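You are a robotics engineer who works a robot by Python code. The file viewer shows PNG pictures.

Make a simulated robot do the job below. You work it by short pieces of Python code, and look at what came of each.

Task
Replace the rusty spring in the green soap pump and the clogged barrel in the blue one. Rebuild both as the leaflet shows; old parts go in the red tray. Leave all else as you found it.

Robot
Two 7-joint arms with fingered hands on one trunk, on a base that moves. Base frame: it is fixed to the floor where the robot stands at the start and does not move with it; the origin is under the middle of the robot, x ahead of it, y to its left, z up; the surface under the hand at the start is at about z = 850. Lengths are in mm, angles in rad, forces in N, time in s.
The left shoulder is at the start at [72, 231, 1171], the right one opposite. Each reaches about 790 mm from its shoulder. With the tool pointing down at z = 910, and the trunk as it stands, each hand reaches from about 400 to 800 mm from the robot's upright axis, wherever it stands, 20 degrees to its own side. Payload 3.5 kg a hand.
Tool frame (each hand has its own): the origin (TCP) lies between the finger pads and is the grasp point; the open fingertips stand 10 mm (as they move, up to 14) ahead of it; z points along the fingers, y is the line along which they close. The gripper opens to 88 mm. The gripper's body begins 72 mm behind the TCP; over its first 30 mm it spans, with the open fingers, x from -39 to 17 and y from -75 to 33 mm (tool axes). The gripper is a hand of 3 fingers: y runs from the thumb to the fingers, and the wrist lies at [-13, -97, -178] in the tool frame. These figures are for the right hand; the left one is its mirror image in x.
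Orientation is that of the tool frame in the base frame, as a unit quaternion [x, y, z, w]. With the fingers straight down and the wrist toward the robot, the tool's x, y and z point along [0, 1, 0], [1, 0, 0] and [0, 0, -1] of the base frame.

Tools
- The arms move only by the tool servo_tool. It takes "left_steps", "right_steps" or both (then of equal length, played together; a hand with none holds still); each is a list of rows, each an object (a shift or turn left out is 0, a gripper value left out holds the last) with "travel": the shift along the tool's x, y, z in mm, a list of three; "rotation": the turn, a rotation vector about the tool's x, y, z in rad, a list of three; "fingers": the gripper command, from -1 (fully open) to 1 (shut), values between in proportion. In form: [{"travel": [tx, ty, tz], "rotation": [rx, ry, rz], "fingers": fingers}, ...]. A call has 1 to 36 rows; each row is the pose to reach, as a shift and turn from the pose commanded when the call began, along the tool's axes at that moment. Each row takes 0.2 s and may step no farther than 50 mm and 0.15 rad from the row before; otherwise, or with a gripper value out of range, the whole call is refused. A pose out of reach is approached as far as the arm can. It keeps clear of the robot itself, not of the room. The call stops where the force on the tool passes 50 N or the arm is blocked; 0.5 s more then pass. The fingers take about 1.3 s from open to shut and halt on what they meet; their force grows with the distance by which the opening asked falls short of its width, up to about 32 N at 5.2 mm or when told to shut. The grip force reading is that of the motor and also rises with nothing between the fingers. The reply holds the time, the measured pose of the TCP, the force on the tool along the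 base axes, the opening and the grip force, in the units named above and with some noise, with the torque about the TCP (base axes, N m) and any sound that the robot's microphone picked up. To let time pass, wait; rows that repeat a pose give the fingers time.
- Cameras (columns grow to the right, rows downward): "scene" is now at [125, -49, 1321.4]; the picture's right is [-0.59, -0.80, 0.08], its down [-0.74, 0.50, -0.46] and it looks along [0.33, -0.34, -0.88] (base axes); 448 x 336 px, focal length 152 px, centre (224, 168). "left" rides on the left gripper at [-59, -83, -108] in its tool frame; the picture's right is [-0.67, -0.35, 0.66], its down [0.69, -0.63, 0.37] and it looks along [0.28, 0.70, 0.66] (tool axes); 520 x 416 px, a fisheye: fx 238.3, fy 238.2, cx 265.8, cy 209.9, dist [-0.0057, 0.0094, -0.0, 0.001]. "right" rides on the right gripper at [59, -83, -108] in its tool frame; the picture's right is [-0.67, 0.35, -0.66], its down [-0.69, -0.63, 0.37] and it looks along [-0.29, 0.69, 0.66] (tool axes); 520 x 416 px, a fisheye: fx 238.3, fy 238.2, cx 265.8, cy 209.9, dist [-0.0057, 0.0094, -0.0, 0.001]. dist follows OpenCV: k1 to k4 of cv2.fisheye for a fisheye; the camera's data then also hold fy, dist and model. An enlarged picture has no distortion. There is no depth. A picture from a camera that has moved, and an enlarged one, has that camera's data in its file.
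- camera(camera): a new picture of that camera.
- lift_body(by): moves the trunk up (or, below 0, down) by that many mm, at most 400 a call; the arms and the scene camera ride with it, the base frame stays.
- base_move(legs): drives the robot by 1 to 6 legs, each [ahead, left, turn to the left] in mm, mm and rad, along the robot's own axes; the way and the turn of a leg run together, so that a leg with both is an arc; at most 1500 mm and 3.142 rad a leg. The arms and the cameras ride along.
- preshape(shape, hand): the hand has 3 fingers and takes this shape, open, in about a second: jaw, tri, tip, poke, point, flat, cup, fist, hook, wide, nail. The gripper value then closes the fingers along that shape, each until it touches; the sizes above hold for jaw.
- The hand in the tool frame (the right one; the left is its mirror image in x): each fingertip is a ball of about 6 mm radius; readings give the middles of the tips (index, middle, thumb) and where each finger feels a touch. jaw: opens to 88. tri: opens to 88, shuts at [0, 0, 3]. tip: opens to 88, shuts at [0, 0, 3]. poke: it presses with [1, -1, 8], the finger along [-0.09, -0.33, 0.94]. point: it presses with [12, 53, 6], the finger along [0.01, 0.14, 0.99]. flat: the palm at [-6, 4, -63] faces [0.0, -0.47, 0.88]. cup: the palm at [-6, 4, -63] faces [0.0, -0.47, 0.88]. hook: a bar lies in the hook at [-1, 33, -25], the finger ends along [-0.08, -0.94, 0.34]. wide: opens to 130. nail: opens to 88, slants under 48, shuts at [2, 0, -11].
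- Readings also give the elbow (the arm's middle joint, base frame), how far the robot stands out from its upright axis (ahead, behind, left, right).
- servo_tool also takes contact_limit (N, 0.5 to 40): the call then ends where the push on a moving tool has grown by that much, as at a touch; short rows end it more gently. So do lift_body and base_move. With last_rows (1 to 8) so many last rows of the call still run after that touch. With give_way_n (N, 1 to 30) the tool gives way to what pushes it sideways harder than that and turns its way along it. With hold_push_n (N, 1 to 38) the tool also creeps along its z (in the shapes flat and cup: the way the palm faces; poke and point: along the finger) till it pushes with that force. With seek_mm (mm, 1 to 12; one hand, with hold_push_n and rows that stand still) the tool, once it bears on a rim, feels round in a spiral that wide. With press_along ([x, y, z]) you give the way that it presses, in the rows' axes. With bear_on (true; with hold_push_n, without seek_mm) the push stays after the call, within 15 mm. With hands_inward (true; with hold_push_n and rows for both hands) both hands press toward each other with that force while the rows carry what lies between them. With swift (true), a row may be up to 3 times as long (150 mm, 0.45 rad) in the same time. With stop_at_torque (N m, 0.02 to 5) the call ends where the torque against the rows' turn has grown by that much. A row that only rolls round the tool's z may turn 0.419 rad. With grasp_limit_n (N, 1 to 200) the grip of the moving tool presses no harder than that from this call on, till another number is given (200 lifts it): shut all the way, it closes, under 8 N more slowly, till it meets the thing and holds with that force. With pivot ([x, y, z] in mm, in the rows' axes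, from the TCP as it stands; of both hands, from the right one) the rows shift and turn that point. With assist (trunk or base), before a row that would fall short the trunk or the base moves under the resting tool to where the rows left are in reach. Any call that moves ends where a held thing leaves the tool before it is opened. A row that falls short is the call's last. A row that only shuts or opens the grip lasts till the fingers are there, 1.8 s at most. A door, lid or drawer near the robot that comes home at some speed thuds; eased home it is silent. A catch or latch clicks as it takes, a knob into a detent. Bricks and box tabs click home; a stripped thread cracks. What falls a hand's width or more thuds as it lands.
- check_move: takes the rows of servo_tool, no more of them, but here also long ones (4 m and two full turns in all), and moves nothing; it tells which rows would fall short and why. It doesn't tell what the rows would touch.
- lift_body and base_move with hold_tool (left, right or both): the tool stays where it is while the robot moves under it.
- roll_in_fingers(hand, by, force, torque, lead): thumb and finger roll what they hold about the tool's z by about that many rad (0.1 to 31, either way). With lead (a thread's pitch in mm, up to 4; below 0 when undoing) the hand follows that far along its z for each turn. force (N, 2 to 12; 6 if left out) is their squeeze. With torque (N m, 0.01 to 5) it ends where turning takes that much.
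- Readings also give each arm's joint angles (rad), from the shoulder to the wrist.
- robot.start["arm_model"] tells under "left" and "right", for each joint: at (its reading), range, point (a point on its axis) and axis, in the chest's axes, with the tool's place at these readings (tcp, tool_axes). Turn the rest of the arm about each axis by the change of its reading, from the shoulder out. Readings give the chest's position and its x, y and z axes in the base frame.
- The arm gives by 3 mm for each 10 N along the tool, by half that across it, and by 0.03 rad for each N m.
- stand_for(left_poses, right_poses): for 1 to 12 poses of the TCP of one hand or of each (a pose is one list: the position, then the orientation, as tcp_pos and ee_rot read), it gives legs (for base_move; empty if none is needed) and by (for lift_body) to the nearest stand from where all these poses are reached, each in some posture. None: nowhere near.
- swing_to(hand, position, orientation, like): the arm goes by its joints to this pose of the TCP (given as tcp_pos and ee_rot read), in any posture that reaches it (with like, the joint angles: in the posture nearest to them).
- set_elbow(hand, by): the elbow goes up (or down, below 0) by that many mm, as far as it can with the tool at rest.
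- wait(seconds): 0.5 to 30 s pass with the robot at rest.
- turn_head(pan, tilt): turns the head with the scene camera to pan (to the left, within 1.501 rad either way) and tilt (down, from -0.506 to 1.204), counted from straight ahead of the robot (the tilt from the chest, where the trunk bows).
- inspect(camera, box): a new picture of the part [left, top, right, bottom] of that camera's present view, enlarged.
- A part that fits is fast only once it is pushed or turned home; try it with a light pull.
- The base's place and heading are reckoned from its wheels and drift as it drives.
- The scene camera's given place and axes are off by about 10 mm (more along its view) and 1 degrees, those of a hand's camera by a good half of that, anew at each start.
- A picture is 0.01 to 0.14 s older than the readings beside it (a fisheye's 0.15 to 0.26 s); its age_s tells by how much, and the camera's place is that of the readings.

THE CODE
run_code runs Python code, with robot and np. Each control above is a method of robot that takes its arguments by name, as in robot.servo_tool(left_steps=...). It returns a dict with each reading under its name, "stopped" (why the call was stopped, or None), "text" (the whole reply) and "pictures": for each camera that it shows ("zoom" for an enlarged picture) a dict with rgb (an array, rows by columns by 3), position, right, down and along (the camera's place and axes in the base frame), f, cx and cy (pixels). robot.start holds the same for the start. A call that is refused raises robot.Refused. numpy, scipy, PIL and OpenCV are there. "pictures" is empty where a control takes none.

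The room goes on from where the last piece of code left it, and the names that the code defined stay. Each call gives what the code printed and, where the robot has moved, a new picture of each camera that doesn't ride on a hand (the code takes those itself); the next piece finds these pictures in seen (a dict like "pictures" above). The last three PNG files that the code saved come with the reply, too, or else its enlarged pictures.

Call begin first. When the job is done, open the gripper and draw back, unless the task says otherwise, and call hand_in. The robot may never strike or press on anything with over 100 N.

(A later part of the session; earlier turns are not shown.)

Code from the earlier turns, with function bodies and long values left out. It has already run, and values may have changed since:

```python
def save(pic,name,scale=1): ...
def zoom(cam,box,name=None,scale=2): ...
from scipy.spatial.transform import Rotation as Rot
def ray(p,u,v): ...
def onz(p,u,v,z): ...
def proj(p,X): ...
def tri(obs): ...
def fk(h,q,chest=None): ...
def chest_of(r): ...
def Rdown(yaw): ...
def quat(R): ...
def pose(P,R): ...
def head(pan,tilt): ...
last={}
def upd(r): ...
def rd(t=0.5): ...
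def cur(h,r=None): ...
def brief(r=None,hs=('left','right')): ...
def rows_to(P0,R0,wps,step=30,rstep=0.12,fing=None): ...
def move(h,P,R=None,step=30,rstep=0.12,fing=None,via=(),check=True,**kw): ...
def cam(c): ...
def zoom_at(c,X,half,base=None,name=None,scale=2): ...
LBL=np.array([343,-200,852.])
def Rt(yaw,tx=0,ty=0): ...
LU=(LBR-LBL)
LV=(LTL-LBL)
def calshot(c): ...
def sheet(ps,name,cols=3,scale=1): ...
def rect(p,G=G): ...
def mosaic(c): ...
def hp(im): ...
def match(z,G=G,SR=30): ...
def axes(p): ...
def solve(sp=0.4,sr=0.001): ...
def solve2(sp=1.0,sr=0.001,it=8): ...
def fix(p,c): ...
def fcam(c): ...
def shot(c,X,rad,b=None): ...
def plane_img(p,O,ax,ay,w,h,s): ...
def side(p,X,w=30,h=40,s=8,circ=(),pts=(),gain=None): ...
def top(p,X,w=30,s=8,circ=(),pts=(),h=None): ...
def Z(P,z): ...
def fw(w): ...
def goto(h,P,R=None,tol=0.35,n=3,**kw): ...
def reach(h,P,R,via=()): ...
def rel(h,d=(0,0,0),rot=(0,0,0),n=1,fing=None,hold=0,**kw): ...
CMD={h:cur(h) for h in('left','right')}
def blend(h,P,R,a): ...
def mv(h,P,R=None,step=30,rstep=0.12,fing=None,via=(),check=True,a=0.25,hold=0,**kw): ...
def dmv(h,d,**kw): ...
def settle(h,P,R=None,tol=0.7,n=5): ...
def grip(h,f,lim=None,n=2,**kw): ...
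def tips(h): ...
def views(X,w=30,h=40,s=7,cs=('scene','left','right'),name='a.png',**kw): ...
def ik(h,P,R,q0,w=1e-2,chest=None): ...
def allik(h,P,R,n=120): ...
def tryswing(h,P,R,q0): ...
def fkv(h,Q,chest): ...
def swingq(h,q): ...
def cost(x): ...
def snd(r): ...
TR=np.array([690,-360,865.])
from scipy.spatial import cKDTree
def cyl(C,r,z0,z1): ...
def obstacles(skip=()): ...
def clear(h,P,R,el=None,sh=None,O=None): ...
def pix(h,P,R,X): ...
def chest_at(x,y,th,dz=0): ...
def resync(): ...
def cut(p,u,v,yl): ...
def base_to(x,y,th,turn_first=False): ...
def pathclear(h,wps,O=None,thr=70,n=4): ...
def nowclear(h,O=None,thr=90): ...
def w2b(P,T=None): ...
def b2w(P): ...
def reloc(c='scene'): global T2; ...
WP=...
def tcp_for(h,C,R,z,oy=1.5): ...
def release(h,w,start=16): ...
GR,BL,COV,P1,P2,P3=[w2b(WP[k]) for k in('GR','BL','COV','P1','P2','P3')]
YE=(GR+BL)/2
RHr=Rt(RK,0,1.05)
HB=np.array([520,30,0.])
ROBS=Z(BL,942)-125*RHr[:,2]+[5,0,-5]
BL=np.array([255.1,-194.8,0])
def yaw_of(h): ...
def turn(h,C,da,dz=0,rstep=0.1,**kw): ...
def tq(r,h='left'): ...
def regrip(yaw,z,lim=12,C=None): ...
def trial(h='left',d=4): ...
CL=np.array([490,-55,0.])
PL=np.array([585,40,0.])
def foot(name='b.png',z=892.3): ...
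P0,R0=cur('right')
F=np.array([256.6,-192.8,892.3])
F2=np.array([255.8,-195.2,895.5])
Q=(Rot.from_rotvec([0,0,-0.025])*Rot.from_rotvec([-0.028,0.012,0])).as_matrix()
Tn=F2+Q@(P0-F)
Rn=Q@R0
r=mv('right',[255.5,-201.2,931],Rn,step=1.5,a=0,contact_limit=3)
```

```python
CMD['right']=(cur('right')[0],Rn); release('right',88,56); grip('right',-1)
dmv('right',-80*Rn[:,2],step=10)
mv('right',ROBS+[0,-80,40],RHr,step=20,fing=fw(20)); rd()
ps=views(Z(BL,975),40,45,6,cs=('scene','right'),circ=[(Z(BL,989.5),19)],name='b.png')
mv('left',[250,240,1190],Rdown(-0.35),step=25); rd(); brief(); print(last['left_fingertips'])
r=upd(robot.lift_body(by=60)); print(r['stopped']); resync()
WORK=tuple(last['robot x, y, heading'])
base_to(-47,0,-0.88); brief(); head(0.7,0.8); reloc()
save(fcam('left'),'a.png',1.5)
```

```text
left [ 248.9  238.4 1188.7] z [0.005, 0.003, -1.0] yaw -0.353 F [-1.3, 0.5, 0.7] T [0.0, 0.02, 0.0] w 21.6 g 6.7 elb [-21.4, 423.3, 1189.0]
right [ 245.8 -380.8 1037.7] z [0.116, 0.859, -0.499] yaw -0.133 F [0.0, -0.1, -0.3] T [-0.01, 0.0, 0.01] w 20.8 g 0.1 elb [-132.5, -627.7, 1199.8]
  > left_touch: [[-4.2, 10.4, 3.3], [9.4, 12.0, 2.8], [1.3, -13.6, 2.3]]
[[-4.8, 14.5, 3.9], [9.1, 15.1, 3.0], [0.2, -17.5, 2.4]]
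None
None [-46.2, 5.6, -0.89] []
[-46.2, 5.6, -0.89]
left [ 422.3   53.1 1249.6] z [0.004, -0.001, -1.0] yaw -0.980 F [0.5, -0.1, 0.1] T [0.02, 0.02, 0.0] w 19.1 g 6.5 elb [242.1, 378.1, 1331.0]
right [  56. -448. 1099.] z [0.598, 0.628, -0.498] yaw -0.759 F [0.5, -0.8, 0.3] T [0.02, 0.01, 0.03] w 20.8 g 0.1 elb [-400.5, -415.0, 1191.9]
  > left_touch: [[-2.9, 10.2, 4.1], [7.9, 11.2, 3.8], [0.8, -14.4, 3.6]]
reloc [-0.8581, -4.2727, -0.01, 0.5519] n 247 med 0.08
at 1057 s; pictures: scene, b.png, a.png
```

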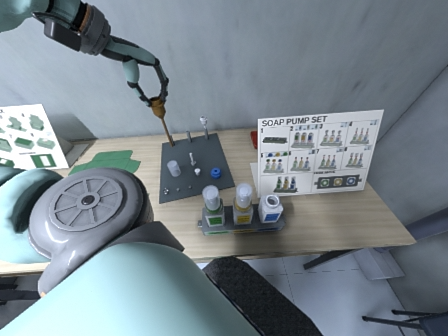

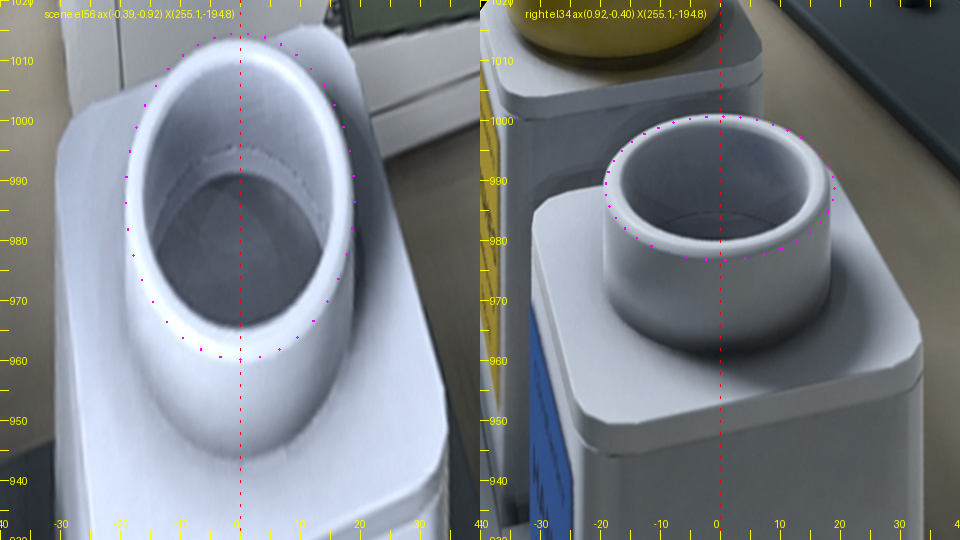

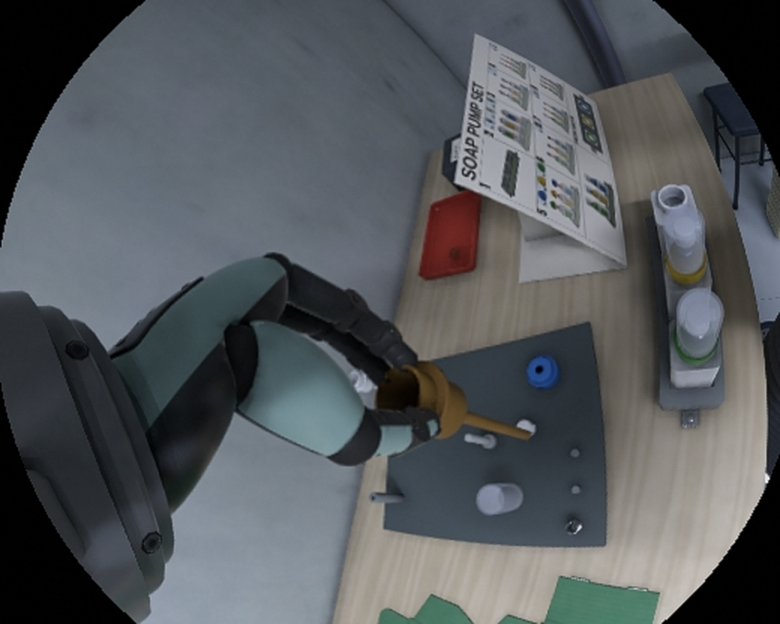

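```python
def refresh():
    global GR,BL,YE,COV,P1,HB,CL,PL,NB
    GR,BL,COV,P1,HB,CL,PL,NB=[w2b(WP[k]) for k in('GR','BL','COV','P1','HB','CL','PL','NB')]; YE=(GR+BL)/2
WP['NB']=np.array([758,-41,0.]); refresh()
def obstacles(skip=()):
    O={}
    for n,C in dict(g=GR,y=YE,b=BL).items(): O[n]=np.vstack([cyl(C,36,850,970),cyl(C,23,970,1059)])
    O['leaf']=w2b(np.array([LBL+[3,0,0]+s*LU*1.01+t*LV for s in np.linspace(0,1,40) for t in np.linspace(0,1,30)]+[np.array([530,-290-s*250,855])*(1-t)+(LBL+LV*0.6+LU*(0.15+0.6*s))*t for s in np.linspace(0,1,15) for t in np.linspace(0,1,12)]))
    O['tubes']=w2b(np.vstack([cyl([758,-41],19,857,997),cyl([755,57],10,857,928),cyl([752,150],10,857,928)]))
    O['parts']=np.vstack([cyl(COV,21,857,920),cyl(HB,12,857,880),cyl(CL,24,857,890),cyl(PL,11,857,930),cyl(P1,9,857,881)])
    O['wall']=w2b(np.array([[865+0.125*y,y,z] for y in np.arange(-600,500,25) for z in np.arange(850,1400,25)]))
    O['table']=np.array([[x+0.125*y,y,853] for y in np.arange(-680,700,20) for x in np.arange(172,860,20)])
    return {k:cKDTree(v) for k,v in O.items() if k not in skip}
O=obstacles()
def tipclear(wps,L=136):
    Pa,Ra=CMD['left']; w={}
    for Pb,Rb in wps:
        Pb=np.array(Pb,float); rv=Rot.from_matrix(Ra.T@Rb).as_rotvec()
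        for s in np.arange(1,9)/8:
            P=Pa+(Pb-Pa)*s; R=Ra@Rot.from_rotvec(rv*s).as_matrix()
            for k,t in O.items():
                d=t.query(np.array([P+R[:,2]*l for l in (L/3,2*L/3,L)]))[0].min()
                if d<90: w[k]=min(w.get(k,999),int(d))
        Pa,Ra=Pb,Rb
    return w
p=shot('left',w2b(TR),200); sheet([top(p,w2b([660,-370,858]),130,3)],'a.png',1)
for yw,ty,Pf in [(-0.134,-1.2,[672,-312,900]),(-0.05,-1.2,[668,-312,900])]:
    Rf=Rt(yw,0,ty); Pf=w2b(Pf)
    W=[([600,-80,1170],Rt(-0.6,0,-0.5)),([660,-230,1060],Rt(-0.3,0,-0.95)),(Pf+[0,15,60],Rf),(Pf,Rf)]
    print(Pf,Pf+136*Rf[:,2],reach('left',*W[-1],via=W[:-1])); print(pathclear('left',W,O,90)); print(tipclear(W))
```

```text
[ 669.09 -320.3   900.  ] [ 652.16 -445.92  850.72] every row is in reach
{'leaf': (80, 'cam', [667.0, -286.0, 985.0]), 'table': (25, 'body', [669.0, -320.0, 900.0]), 'parts': (59, 'fore', [669.0, -320.0, 900.0]), 'g': (72, 'upper', [669.0, -320.0, 900.0])}
{'table': 7}
[ 665.09 -320.26  900.  ] [ 658.76 -446.86  850.72] every row is in reach
{'leaf': (71, 'cam', [664.0, -286.0, 985.0]), 'table': (25, 'body', [665.0, -320.0, 900.0]), 'parts': (56, 'fore', [665.0, -320.0, 900.0]), 'g': (78, 'upper', [665.0, -320.0, 900.0])}
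{'table': 7}
at 1057 s; pictures: scene, a.png
```

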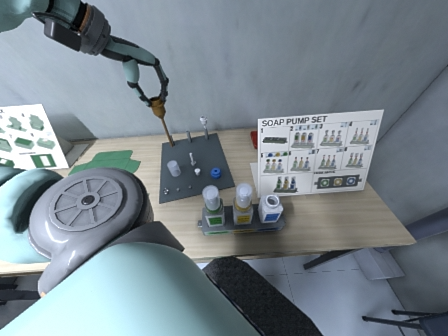

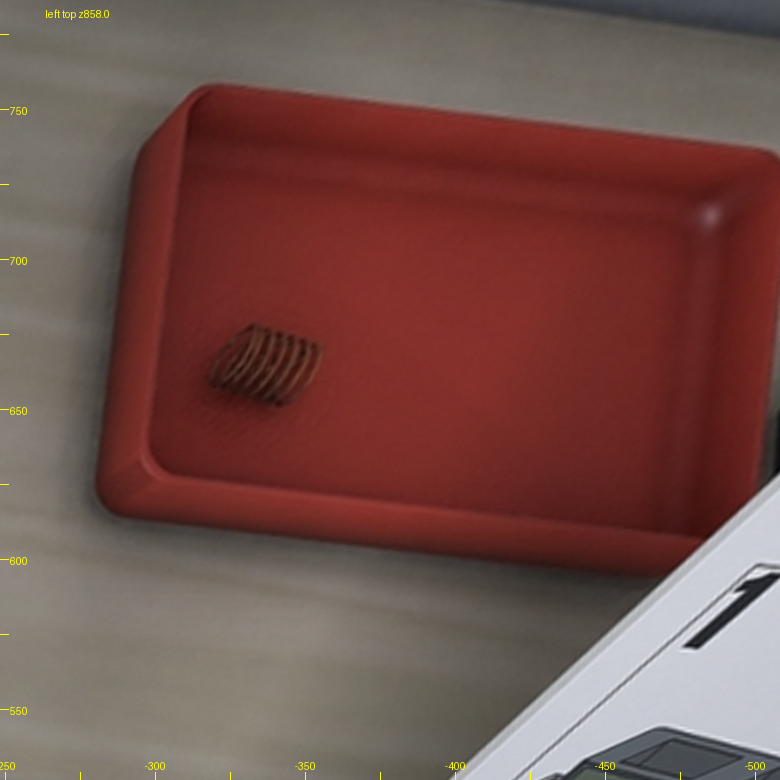

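```python
Rf=Rt(-0.134,0,-1.2); Pf=np.array([694,-326,903.])
W=[([600,-80,1170],Rt(-0.6,0,-0.5)),([670,-230,1060],Rt(-0.3,0,-0.95)),(Pf+[0,12,50],Rf),(Pf+[0,0,-8],Rf)]
t=reach('left',*W[-1],via=W[:-1]); print(t); print(pathclear('left',W,O,90))
assert 'every' in t
for P,R_ in W[:3]:
    mv('left',P,R_,step=18,rstep=0.07); brief(hs=['left']); print(nowclear('left',O),last['left_joint angles'])
    if last['stopped']: break
rd(); save(fcam('left'),'a.png',2)
```

```text
every row is in reach
{'tubes': (89, 'body', [682.0, -272.0, 1006.0]), 'wall': (69, 'fing', [694.0, -323.0, 910.0]), 'g': (43, 'upper', [694.0, -326.0, 895.0]), 'table': (20, 'body', [694.0, -326.0, 895.0]), 'parts': (62, 'fore', [694.0, -326.0, 895.0])}
left [ 600.3  -79.  1169.3] z [-0.272, -0.393, -0.878] yaw -0.601 F [-0.3, -0.7, 0.1] T [0.02, -0.01, -0.01] w 19.1 g 6.1 elb [398.3, 281.1, 1316.5]
  > left_touch: [[-2.6, 9.8, 3.9], [7.8, 11.3, 3.4], [-0.7, -14.1, 3.5]]
{} [1.412, 1.976, -1.309, 1.759, 2.304, -0.906, 0.74]
left [ 672.5 -229.1 1058.5] z [-0.242, -0.777, -0.582] yaw -0.302 F [-0.1, -0.1, -1.0] T [0.02, 0.01, -0.01] w 19.2 g 7.6 elb [463.9, 173.5, 1241.5]
  > left_touch: [[-3.0, 10.0, 2.7], [7.8, 12.2, 3.2], [0.0, -14.1, 1.3]]
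{} [1.225, 1.48, -1.419, 1.414, 2.164, -0.19, 0.824]
left [ 694.1 -314.1  953.9] z [-0.127, -0.923, -0.364] yaw -0.136 F [0.3, -1.1, -0.9] T [0.01, 0.01, -0.02] w 19.2 g 6.8 elb [448.5, 82.6, 1093.6]
  > left_touch: [[-2.5, 9.7, 3.3], [8.2, 11.6, 3.2], [0.8, -14.3, 2.2]]
{'g': (75, 'upper'), 'parts': (79, 'fore'), 'wall': (71, 'fing'), 'table': (79, 'body')} [0.845, 0.923, -0.826, 0.946, 1.97, -0.063, 0.642]
at 1067 s; pictures: scene, a.png
```

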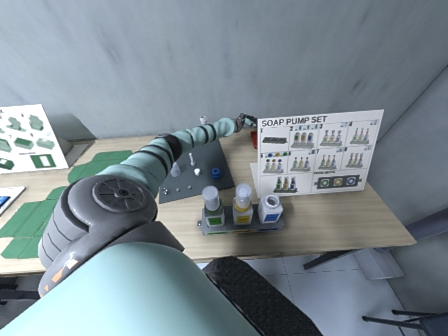

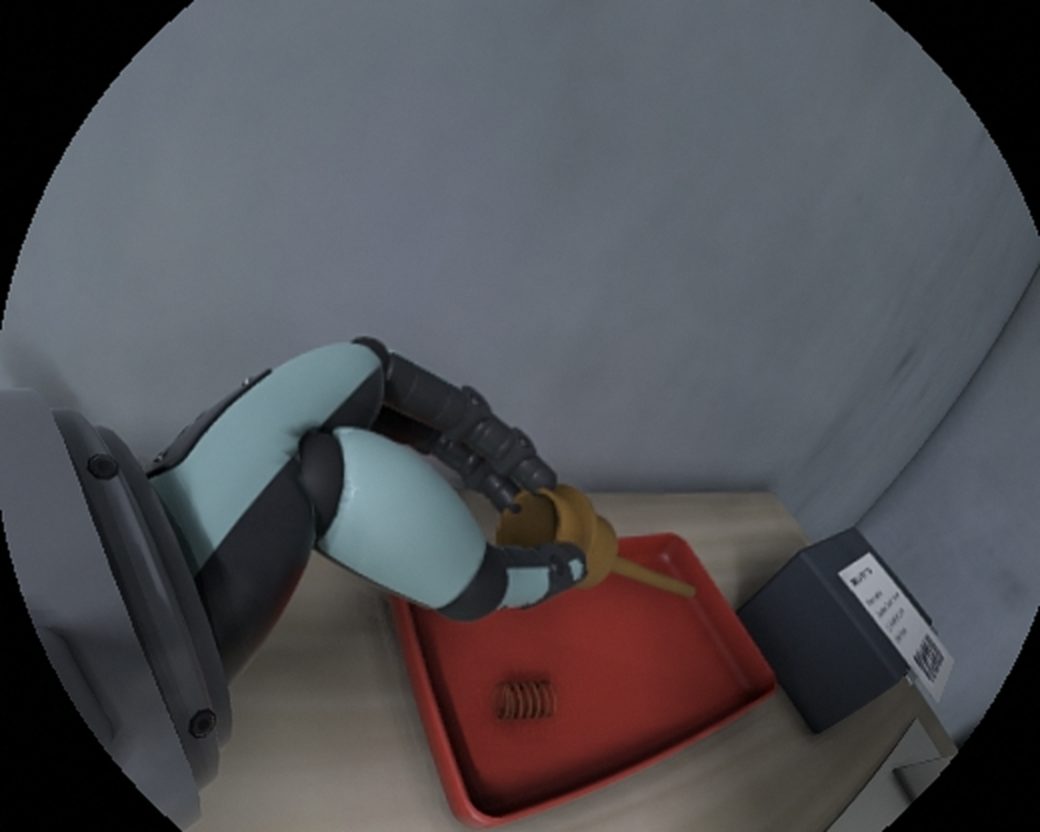

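```python
r=mv('left',[694,-322,915],Rf,step=5,contact_limit=1.5); brief(hs=['left']); print(nowclear('left',O))
if not r['stopped']:
    r=mv('left',[694,-323,894],Rf,step=2.5,contact_limit=1.5); rd(); brief(hs=['left']); print(nowclear('left',O))
save(shot('left',[680,-370,865],130),'a.png',2)
```

```text
left [ 693.9 -322.   914.4] z [-0.129, -0.922, -0.365] yaw -0.139 F [-0.2, -0.4, 0.6] T [-0.03, -0.04, 0.0] w 21.3 g 7.1 elb [412.1, 50.8, 1045.0]
  > left_touch: [[-3.4, 9.0, 3.6], [9.2, 12.4, 3.0], [1.1, -14.0, 1.7]]
{'g': (35, 'upper'), 'parts': (56, 'fore'), 'wall': (69, 'fing'), 'table': (40, 'body')}
left [ 694.5 -323.6  895.5] z [-0.12, -0.924, -0.363] yaw -0.129 F [-0.1, 0.5, 0.0] T [-0.05, -0.02, 0.0] w 19.8 g 6.8 elb [399.0, 30.0, 1035.9]
  > left_touch: [[-3.3, 11.2, 4.9], [8.1, 12.3, 3.2], [0.2, -13.4, 2.6]]
{'g': (17, 'upper'), 'parts': (42, 'fore'), 'wall': (69, 'fing'), 'table': (21, 'body')}
at 1072 s; pictures: scene, a.png
```

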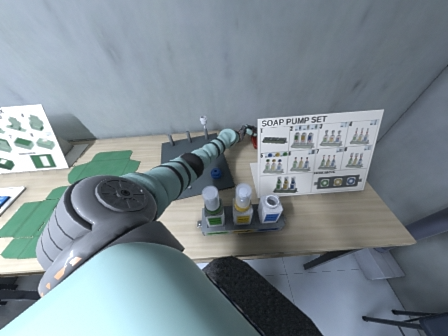

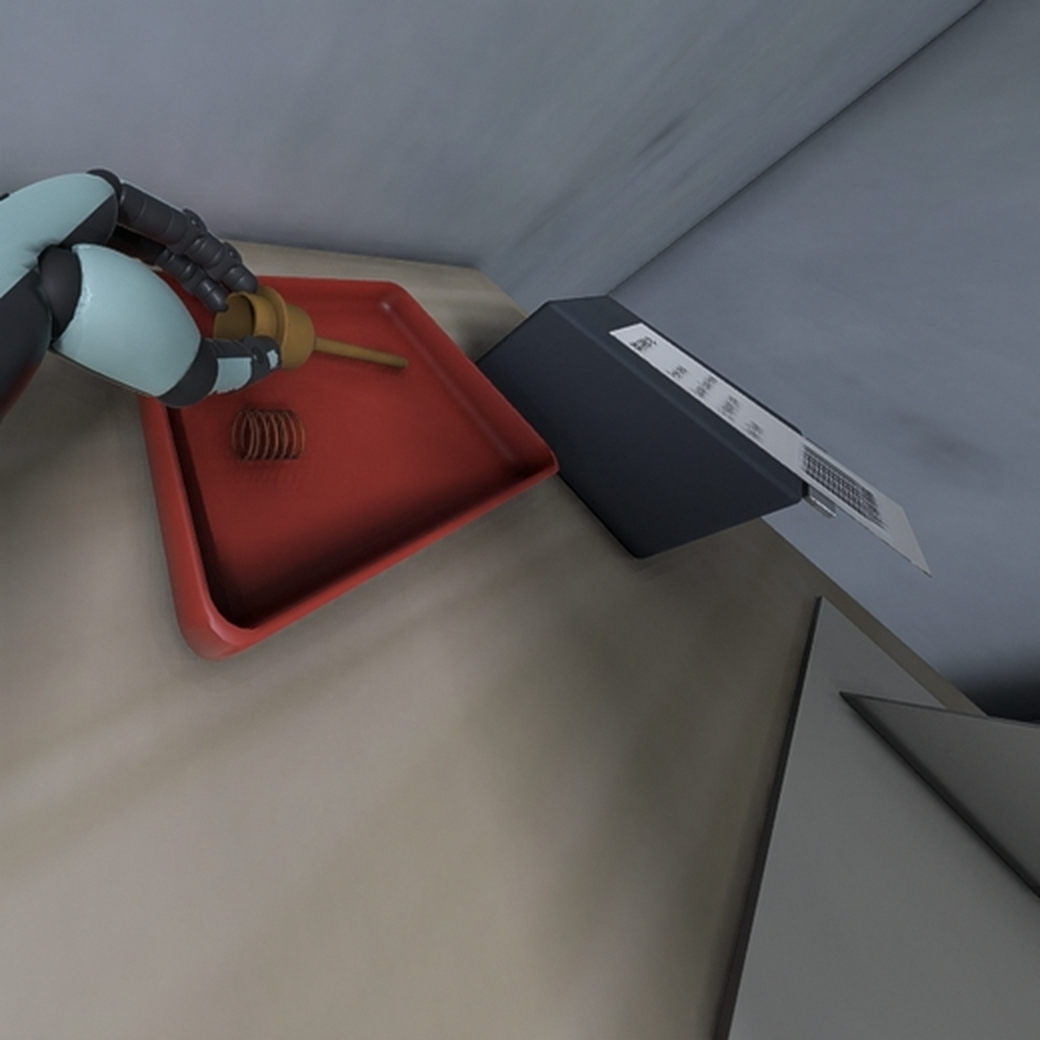

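```python
r=upd(robot.servo_tool(left_steps=[{'fingers':fw(w)} for w in (26,30,35,40,46,46)])); print(snd(r))
r=mv('left',[690,-305,960],Rf,step=12); print(snd(r),nowclear('left',O)); rd(2.0); print(snd(last)); brief(hs=['left'])
save(shot('left',[680,-370,865],130),'a.png',2)
```

```text
[]
[] {'g': (87, 'upper'), 'parts': (83, 'fore'), 'wall': (73, 'fing'), 'table': (87, 'body')}
[]
left [ 692.4 -305.2  962.2] z [-0.123, -0.923, -0.364] yaw -0.134 F [0.6, 0.5, 0.0] T [0.01, 0.0, -0.03] w 44.7 g 0.0 elb [452.3, 97.3, 1105.7]
at 1078 s; pictures: scene, a.png
```

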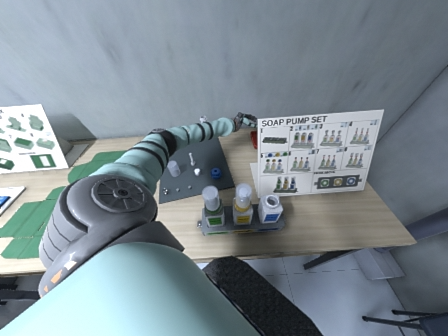

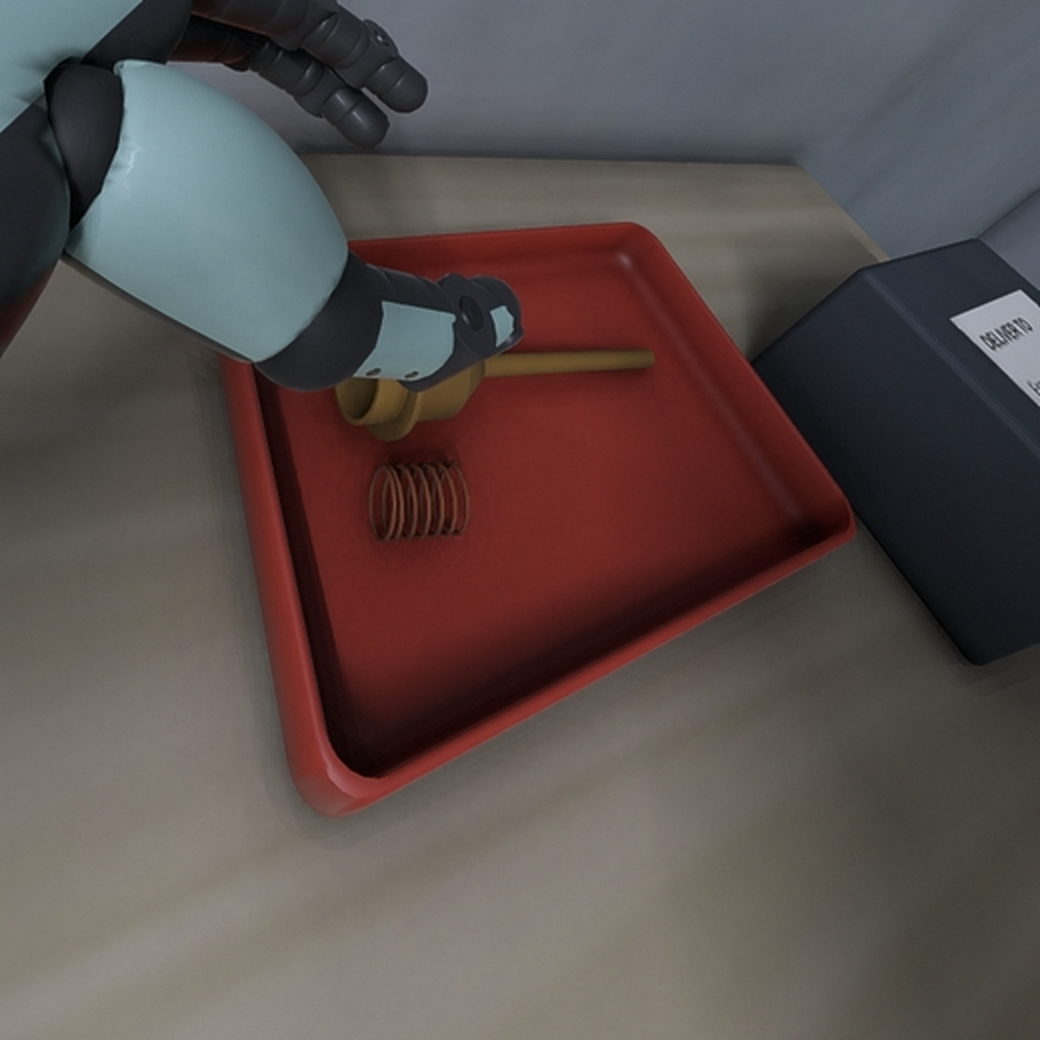

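```python
R=Rdown(-0.8)
W=[([670,-230,1060],Rt(-0.3,0,-0.95)),([660,-110,1120],Rt(-0.6,0,-0.4)),(Z(NB,1090),R),(Z(NB,1040),R)]
t=reach('left',Z(NB,992),R,via=W); print(t); print(pathclear('left',W,O,90))
assert 'every' in t
mv('left',*W[0],step=18,rstep=0.07); mv('left',*W[1],step=18,rstep=0.07); pq=shot('left',Z(NB,975),50)
mv('left',*W[3],via=W[2:3],step=18,rstep=0.07); print(settle('left',*W[3],n=2)); brief(hs=['left']); print(last['left_joint angles'],NB)
ps=[pq]+[shot(c,Z(NB,975),50) for c in('scene','left')]
sheet([side(p,Z(NB,975),30,40,9,circ=[(Z(NB,996),14)]) for p in ps],'a.png',3)
```

```text
every row is in reach
{'tubes': (32, 'tip', [758.0, -50.0, 1040.0]), 'wall': (52, 'fing', [758.0, -50.0, 1090.0])}
[-0.41 -0.12 -1.1 ]
left [ 757.4  -50.3 1038.9] z [0.002, -0.004, -1.0] yaw -0.802 F [0.4, 0.2, -0.3] T [0.04, 0.02, -0.01] w 44.7 g 0.1 elb [459.8, 186.3, 1258.9]
[1.225, 1.545, -1.342, 1.077, 2.182, -0.897, 0.059] [757.81 -50.18   0.  ]
at 1086 s; pictures: scene, a.png
```

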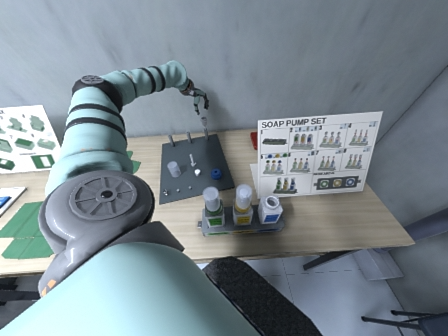

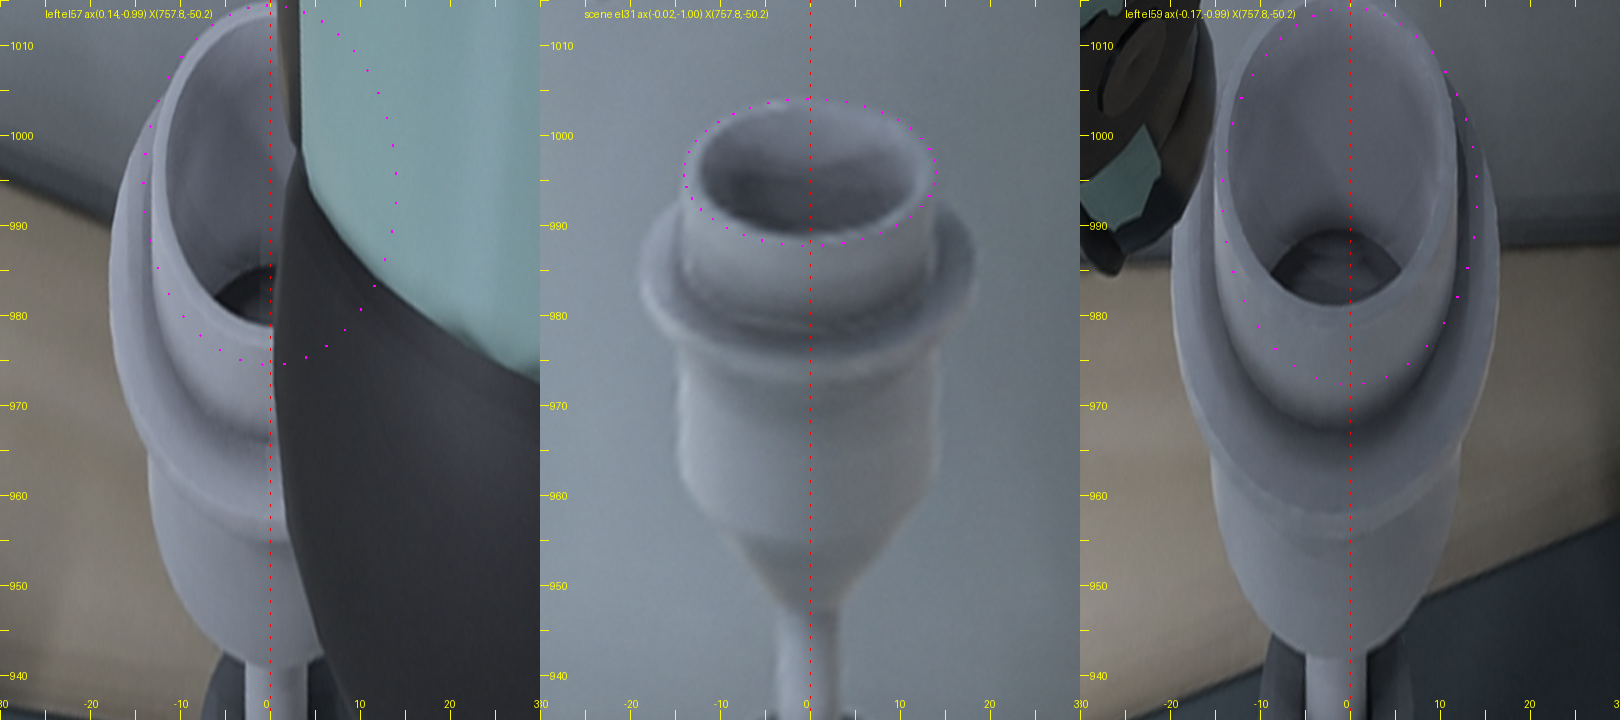

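```python
C=np.array([761.5,-49.3,0]); T=tcp_for('left',C,R,993,oy=1.6)
mv('left',Z(T,1020),R,step=8,fing=fw(50))
r=mv('left',T,R,step=4,contact_limit=2); assert not r['stopped']; print(settle('left',T,R))
ps=views(Z(C,990),40,30,9,cs=('scene','left'),circ=[(Z(C,994),13.8)],pts=tips('left'))
```

```text
[-0.8   0.04  0.2 ]
at 1094 s; pictures: scene, a.png
```

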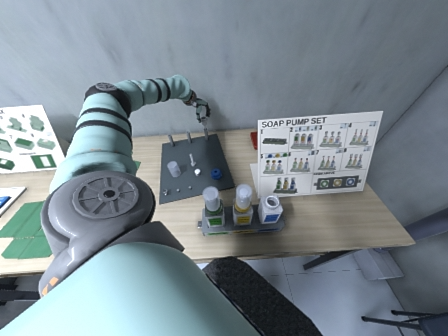

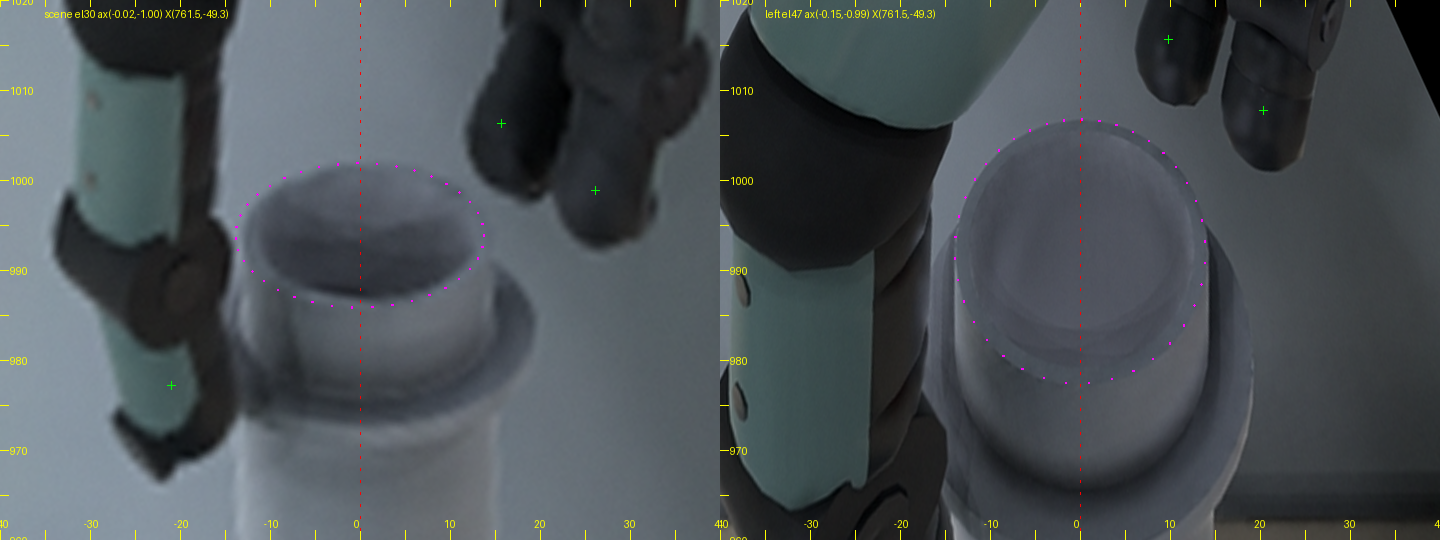

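```python
r=grip('left',1,lim=6.5); rd(1.0); brief(hs=['left']); print(last['left_fingertips'])
p0_=shot('scene',Z(C,930),100)
r=dmv('left',[0,0,15],step=2,a=0,check=False,contact_limit=2); rd(); tq(last)
p1=shot('scene',Z(C,930),100)
sheet([side(p,Z(C,935),40,90,4.5) for p in(p0_,p1)],'a.png',2)
```

```text
left [761.7 -52.3 992.9] z [-0.003, -0.003, -1.0] yaw -0.802 F [-0.3, 0.2, 1.4] T [0.0, 0.0, 0.01] w 22.0 g 6.4 elb [463.4, 175.9, 1236.9]
  > left_touch: [[-2.9, 11.3, 5.3], [6.1, 15.0, 8.8], [0.3, -17.0, 3.5]]
[[-5.4, 14.3, 2.6], [9.0, 17.0, 3.7], [0.3, -20.8, 3.9]]
[ 761.6  -52.1 1007.8] yaw -0.802 F [-0.2, -0.9, -0.2] T [0.03, 0.0, -0.04] w 22.0 g 6.5 []
at 1099 s; pictures: scene, a.png
```

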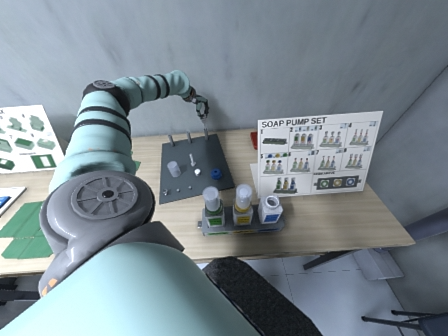

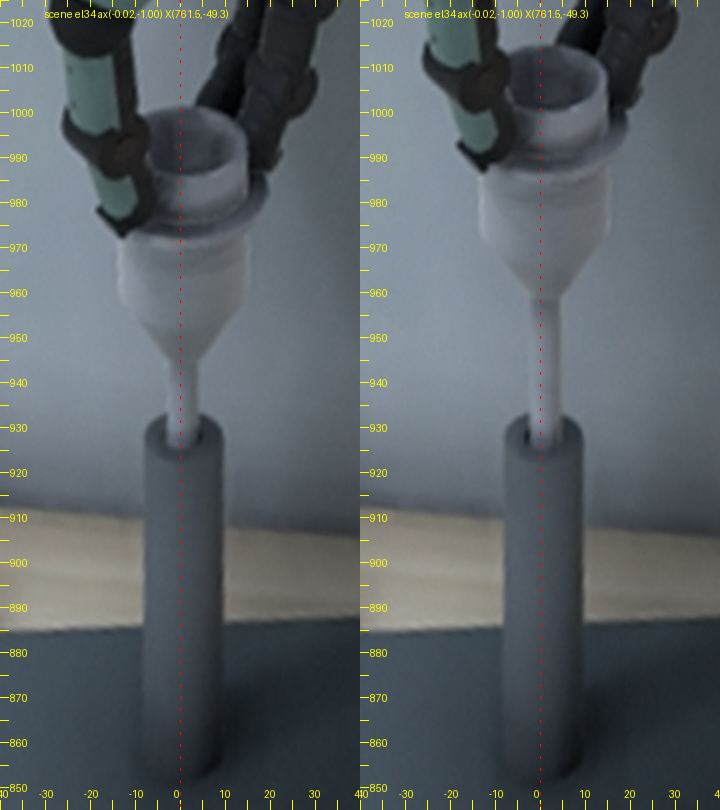

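```python
r=dmv('left',[0,0,80],step=3,a=0,contact_limit=2); rd(); tq(last); assert not r['stopped']
p1=shot('scene',Z(C,1000),110); sheet([side(p1,Z(C,1005),40,100,4.5)],'b.png',1)
W=[([700,-30,1150],R),([430,50,1250],Rdown(-0.98))]
print(reach('left',*W[-1],via=W[:-1]),tipclear(W))
mv('left',*W[-1],via=W[:-1],step=20); rd(); brief(hs=['left']); print(last['left_fingertips'])
print(WORK)
base_to(WORK[0],WORK[1],WORK[2]-0.01,turn_first=True)
r=upd(robot.lift_body(by=-60)); print(r['stopped']); resync(); brief(); head(0.12,0.9); reloc(); refresh(); print(BL)
save(fcam('left'),'a.png',1.5)
```

```text
[ 761.1  -51.3 1088.9] yaw -0.802 F [-0.2, 0.3, -0.3] T [0.01, 0.0, 0.03] w 22.0 g 6.4 []
every row is in reach {'tubes': 1}
left [ 428.5   49.9 1249.7] z [-0.001, -0.002, -1.0] yaw -0.978 F [-0.7, -0.4, -1.3] T [-0.02, 0.0, 0.02] w 20.1 g 6.9 elb [272.2, 379.2, 1314.9]
  > left_touch: [[-5.2, 11.2, 3.4], [6.0, 10.2, 2.9], [-1.4, -15.2, 2.4]]
[[-4.0, 15.3, 3.8], [9.0, 14.9, 3.2], [0.1, -18.8, 2.3]]
(-100.1, -81.9, -0.255)
None [-100.2, -86.6, -0.255] []
[-100.1, -86.3, -0.255]
None
left [ 254.5  233.2 1188.3] z [-0.006, 0.001, -1.0] yaw -0.341 F [-0.9, -0.2, 0.6] T [0.02, -0.01, 0.05] w 20.2 g 6.6 elb [-68.0, 391.3, 1245.6]
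right [ 249.7 -387.4 1038.5] z [0.108, 0.859, -0.501] yaw -0.126 F [0.4, -0.1, 0.2] T [-0.01, -0.01, 0.0] w 20.8 g 0.0 elb [-134.4, -634.8, 1113.8]
  > left_touch: [[-4.5, 12.4, 3.8], [7.3, 10.5, 1.9], [-2.6, -15.1, 3.5]]
reloc [0.8965, 0.8273, 0.0052, 0.2015] n 232 med 0.12
[ 256.03 -194.41    0.  ]
at 1120 s; pictures: scene, b.png, a.png
```

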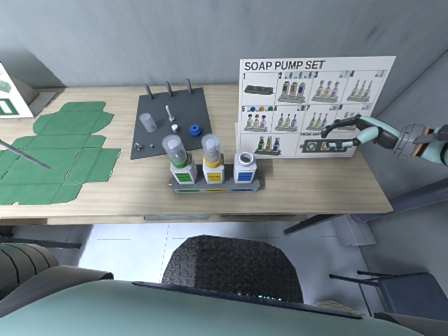

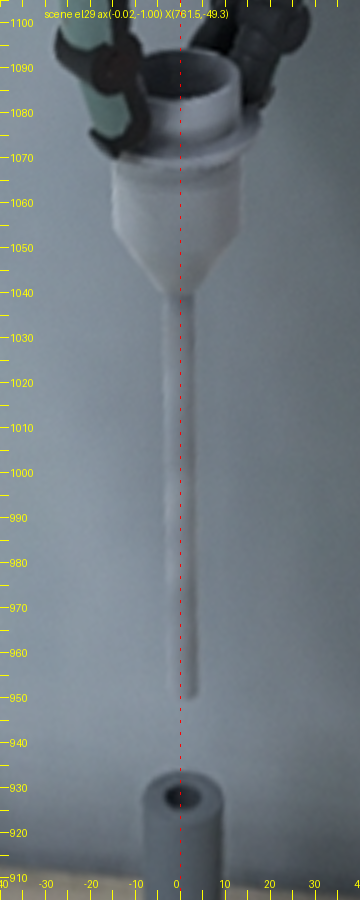

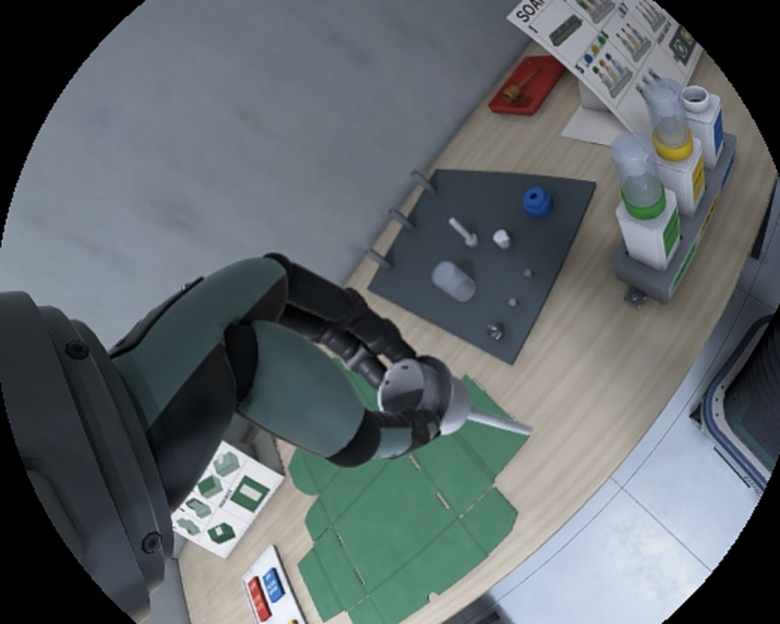

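```python
mv('right',ROBS,RHr,step=20); rd()
R=Rdown(-1.0); T=tcp_for('left',BL,R,1142,oy=2)
W=[([330,120,1230],Rdown(-0.7)),([340,-100,1230],R),(Z(T,1220),R),(T,R)]
mv('left',*W[-1],via=W[:-1],step=22); print(settle('left',T,R,n=3)); brief(); print(last['left_fingertips'])
ps=views(Z(BL,1060),30,95,4.5,circ=[(Z(BL,989.5),19)])
```

```text
[0.13 0.63 0.3 ]
left [ 256.4 -196.  1142.3] z [-0.001, -0.002, -1.0] yaw -1.001 F [-0.1, -0.2, -0.1] T [0.01, -0.02, -0.01] w 18.8 g 6.3 elb [306.8, 163.4, 1279.4]
right [ 244.  -302.9 1000.9] z [0.118, 0.863, -0.492] yaw -0.133 F [0.8, 0.5, -0.4] T [0.0, 0.0, 0.0] w 20.8 g 0.1 elb [-96.6, -632.1, 1073.5]
  > left_touch: [[-4.7, 10.7, 4.4], [7.2, 9.9, 2.6], [-0.6, -16.0, 3.0]]
[[-4.6, 13.6, 3.9], [8.9, 14.0, 2.6], [-1.3, -19.5, 3.1]]
at 1133 s; pictures: scene, a.png
```

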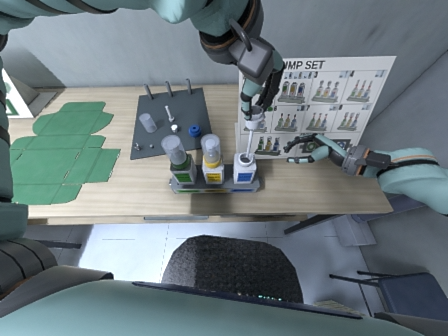

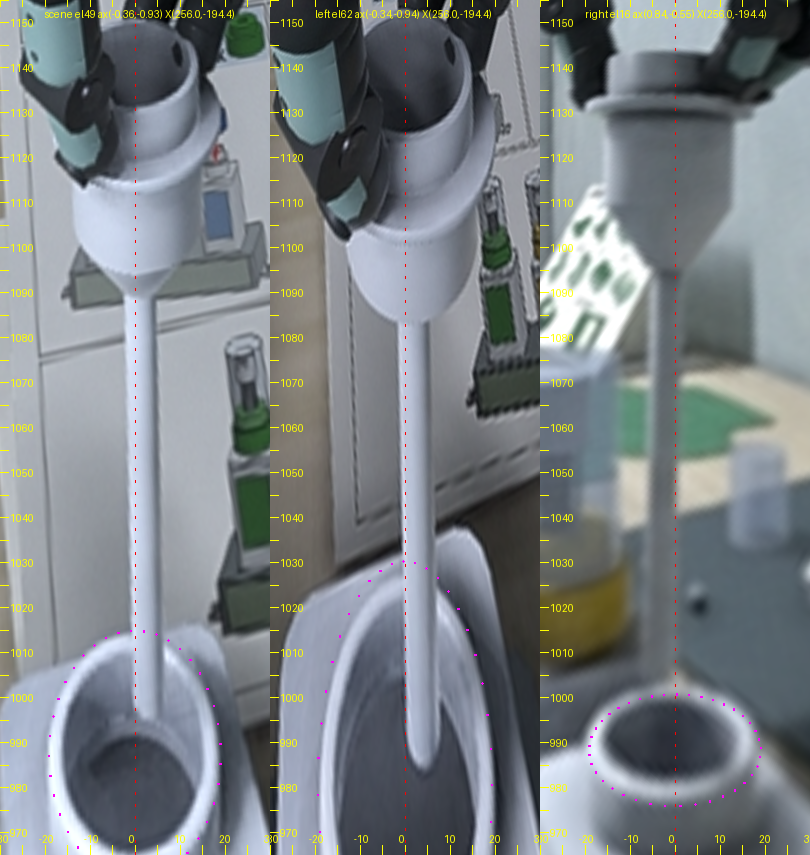

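```python
Rn=Rot.from_rotvec([0.010,-0.031,0]).as_matrix()@R; T=np.array([256.4,-196.0,1142])
mv('left',T,Rn,rstep=0.02)
r=mv('left',Z(T,1036),Rn,step=5,contact_limit=2); assert not r['stopped']; print(settle('left',Z(T,1036),Rn,n=3))
ps=views(Z(BL,1010),30,40,9,circ=[(Z(BL,989.5),19)])
```

```text
[-0.4 -0.2  0.4]
at 1141 s; pictures: scene, a.png
```

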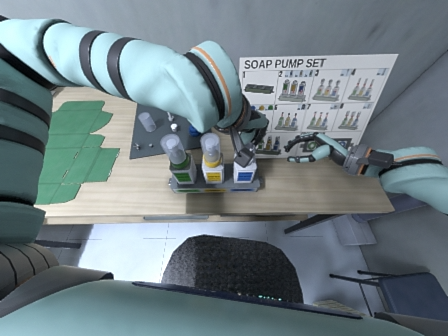

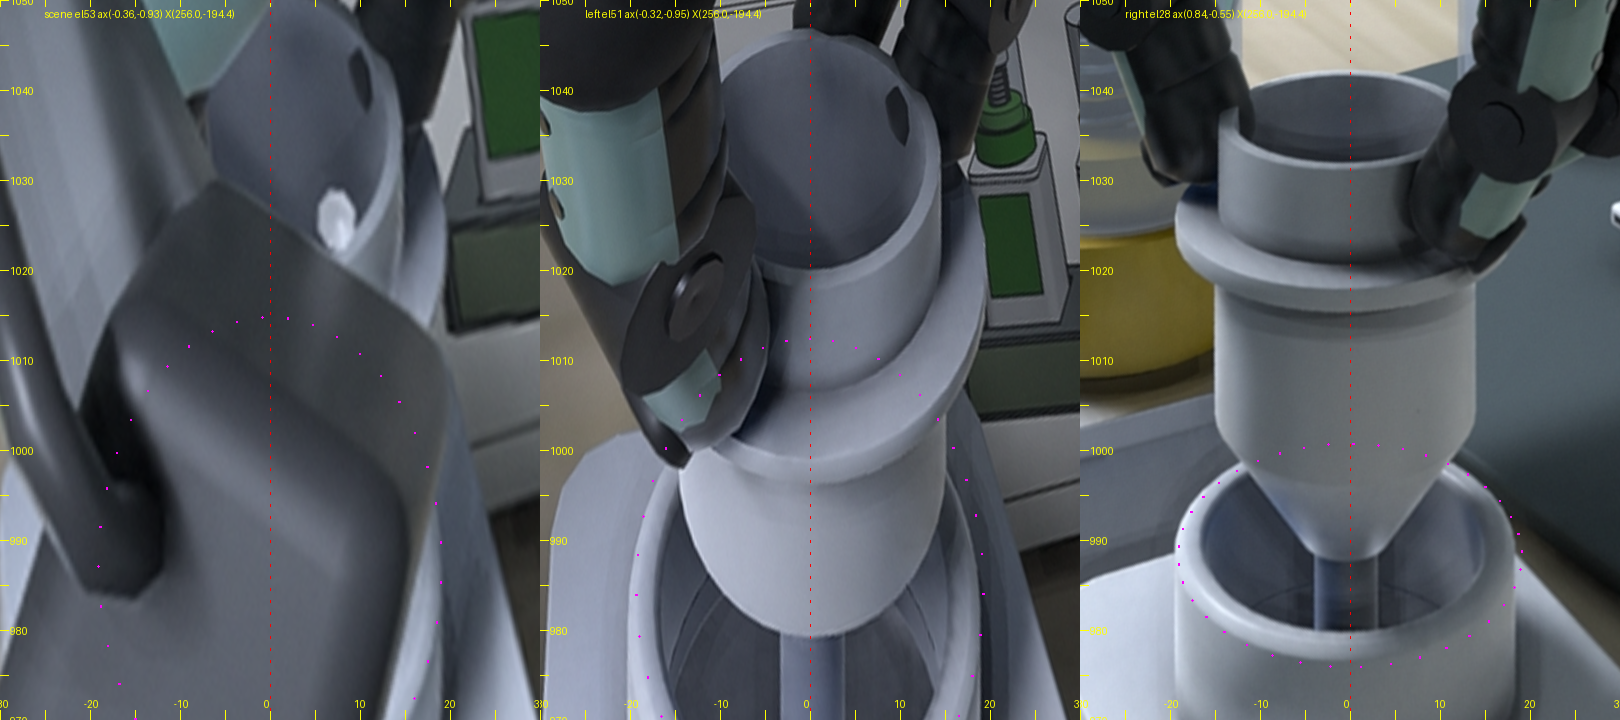

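```python
T=np.array([256.6,-195.4,0])
r=mv('left',Z(T,999.5),Rn,step=1.5,contact_limit=2,a=0); rd(); brief(hs=['left']); print(snd(r))
ps=views(Z(BL,997),28,28,9,circ=[(Z(BL,1003),14)],name='b.png',cs=('left','right'))
assert last['left_tcp_pos'][2]<1005
CMD['left']=(CMD['left'][0],Rn); release('left',48,26)
mv('left',Z(T,1046),Rdown(-0.9),via=[(Z(T,1025),Rn)],step=6); rd()
ps=views(Z(BL,997),28,28,10,circ=[(Z(BL,1003),14)])
```

```text
STOPPED stopped in row 25 (left hand): the force on the tool changed by as much as was asked; the commanded pose now lies on the row's line, as far along as the tool got
left [ 254.9 -197.  1001.7] z [0.031, 0.007, -0.999] yaw -0.997 F [1.0, 0.5, 0.9] T [0.02, 0.01, -0.02] w 19.6 g 6.0 elb [329.6, 149.0, 1193.3]
  > left_touch: [[-4.8, 12.7, 5.3], [6.9, 9.8, 1.8], [-0.1, -15.6, 2.8]]
[]
at 1153 s; pictures: scene, b.png, a.png
```

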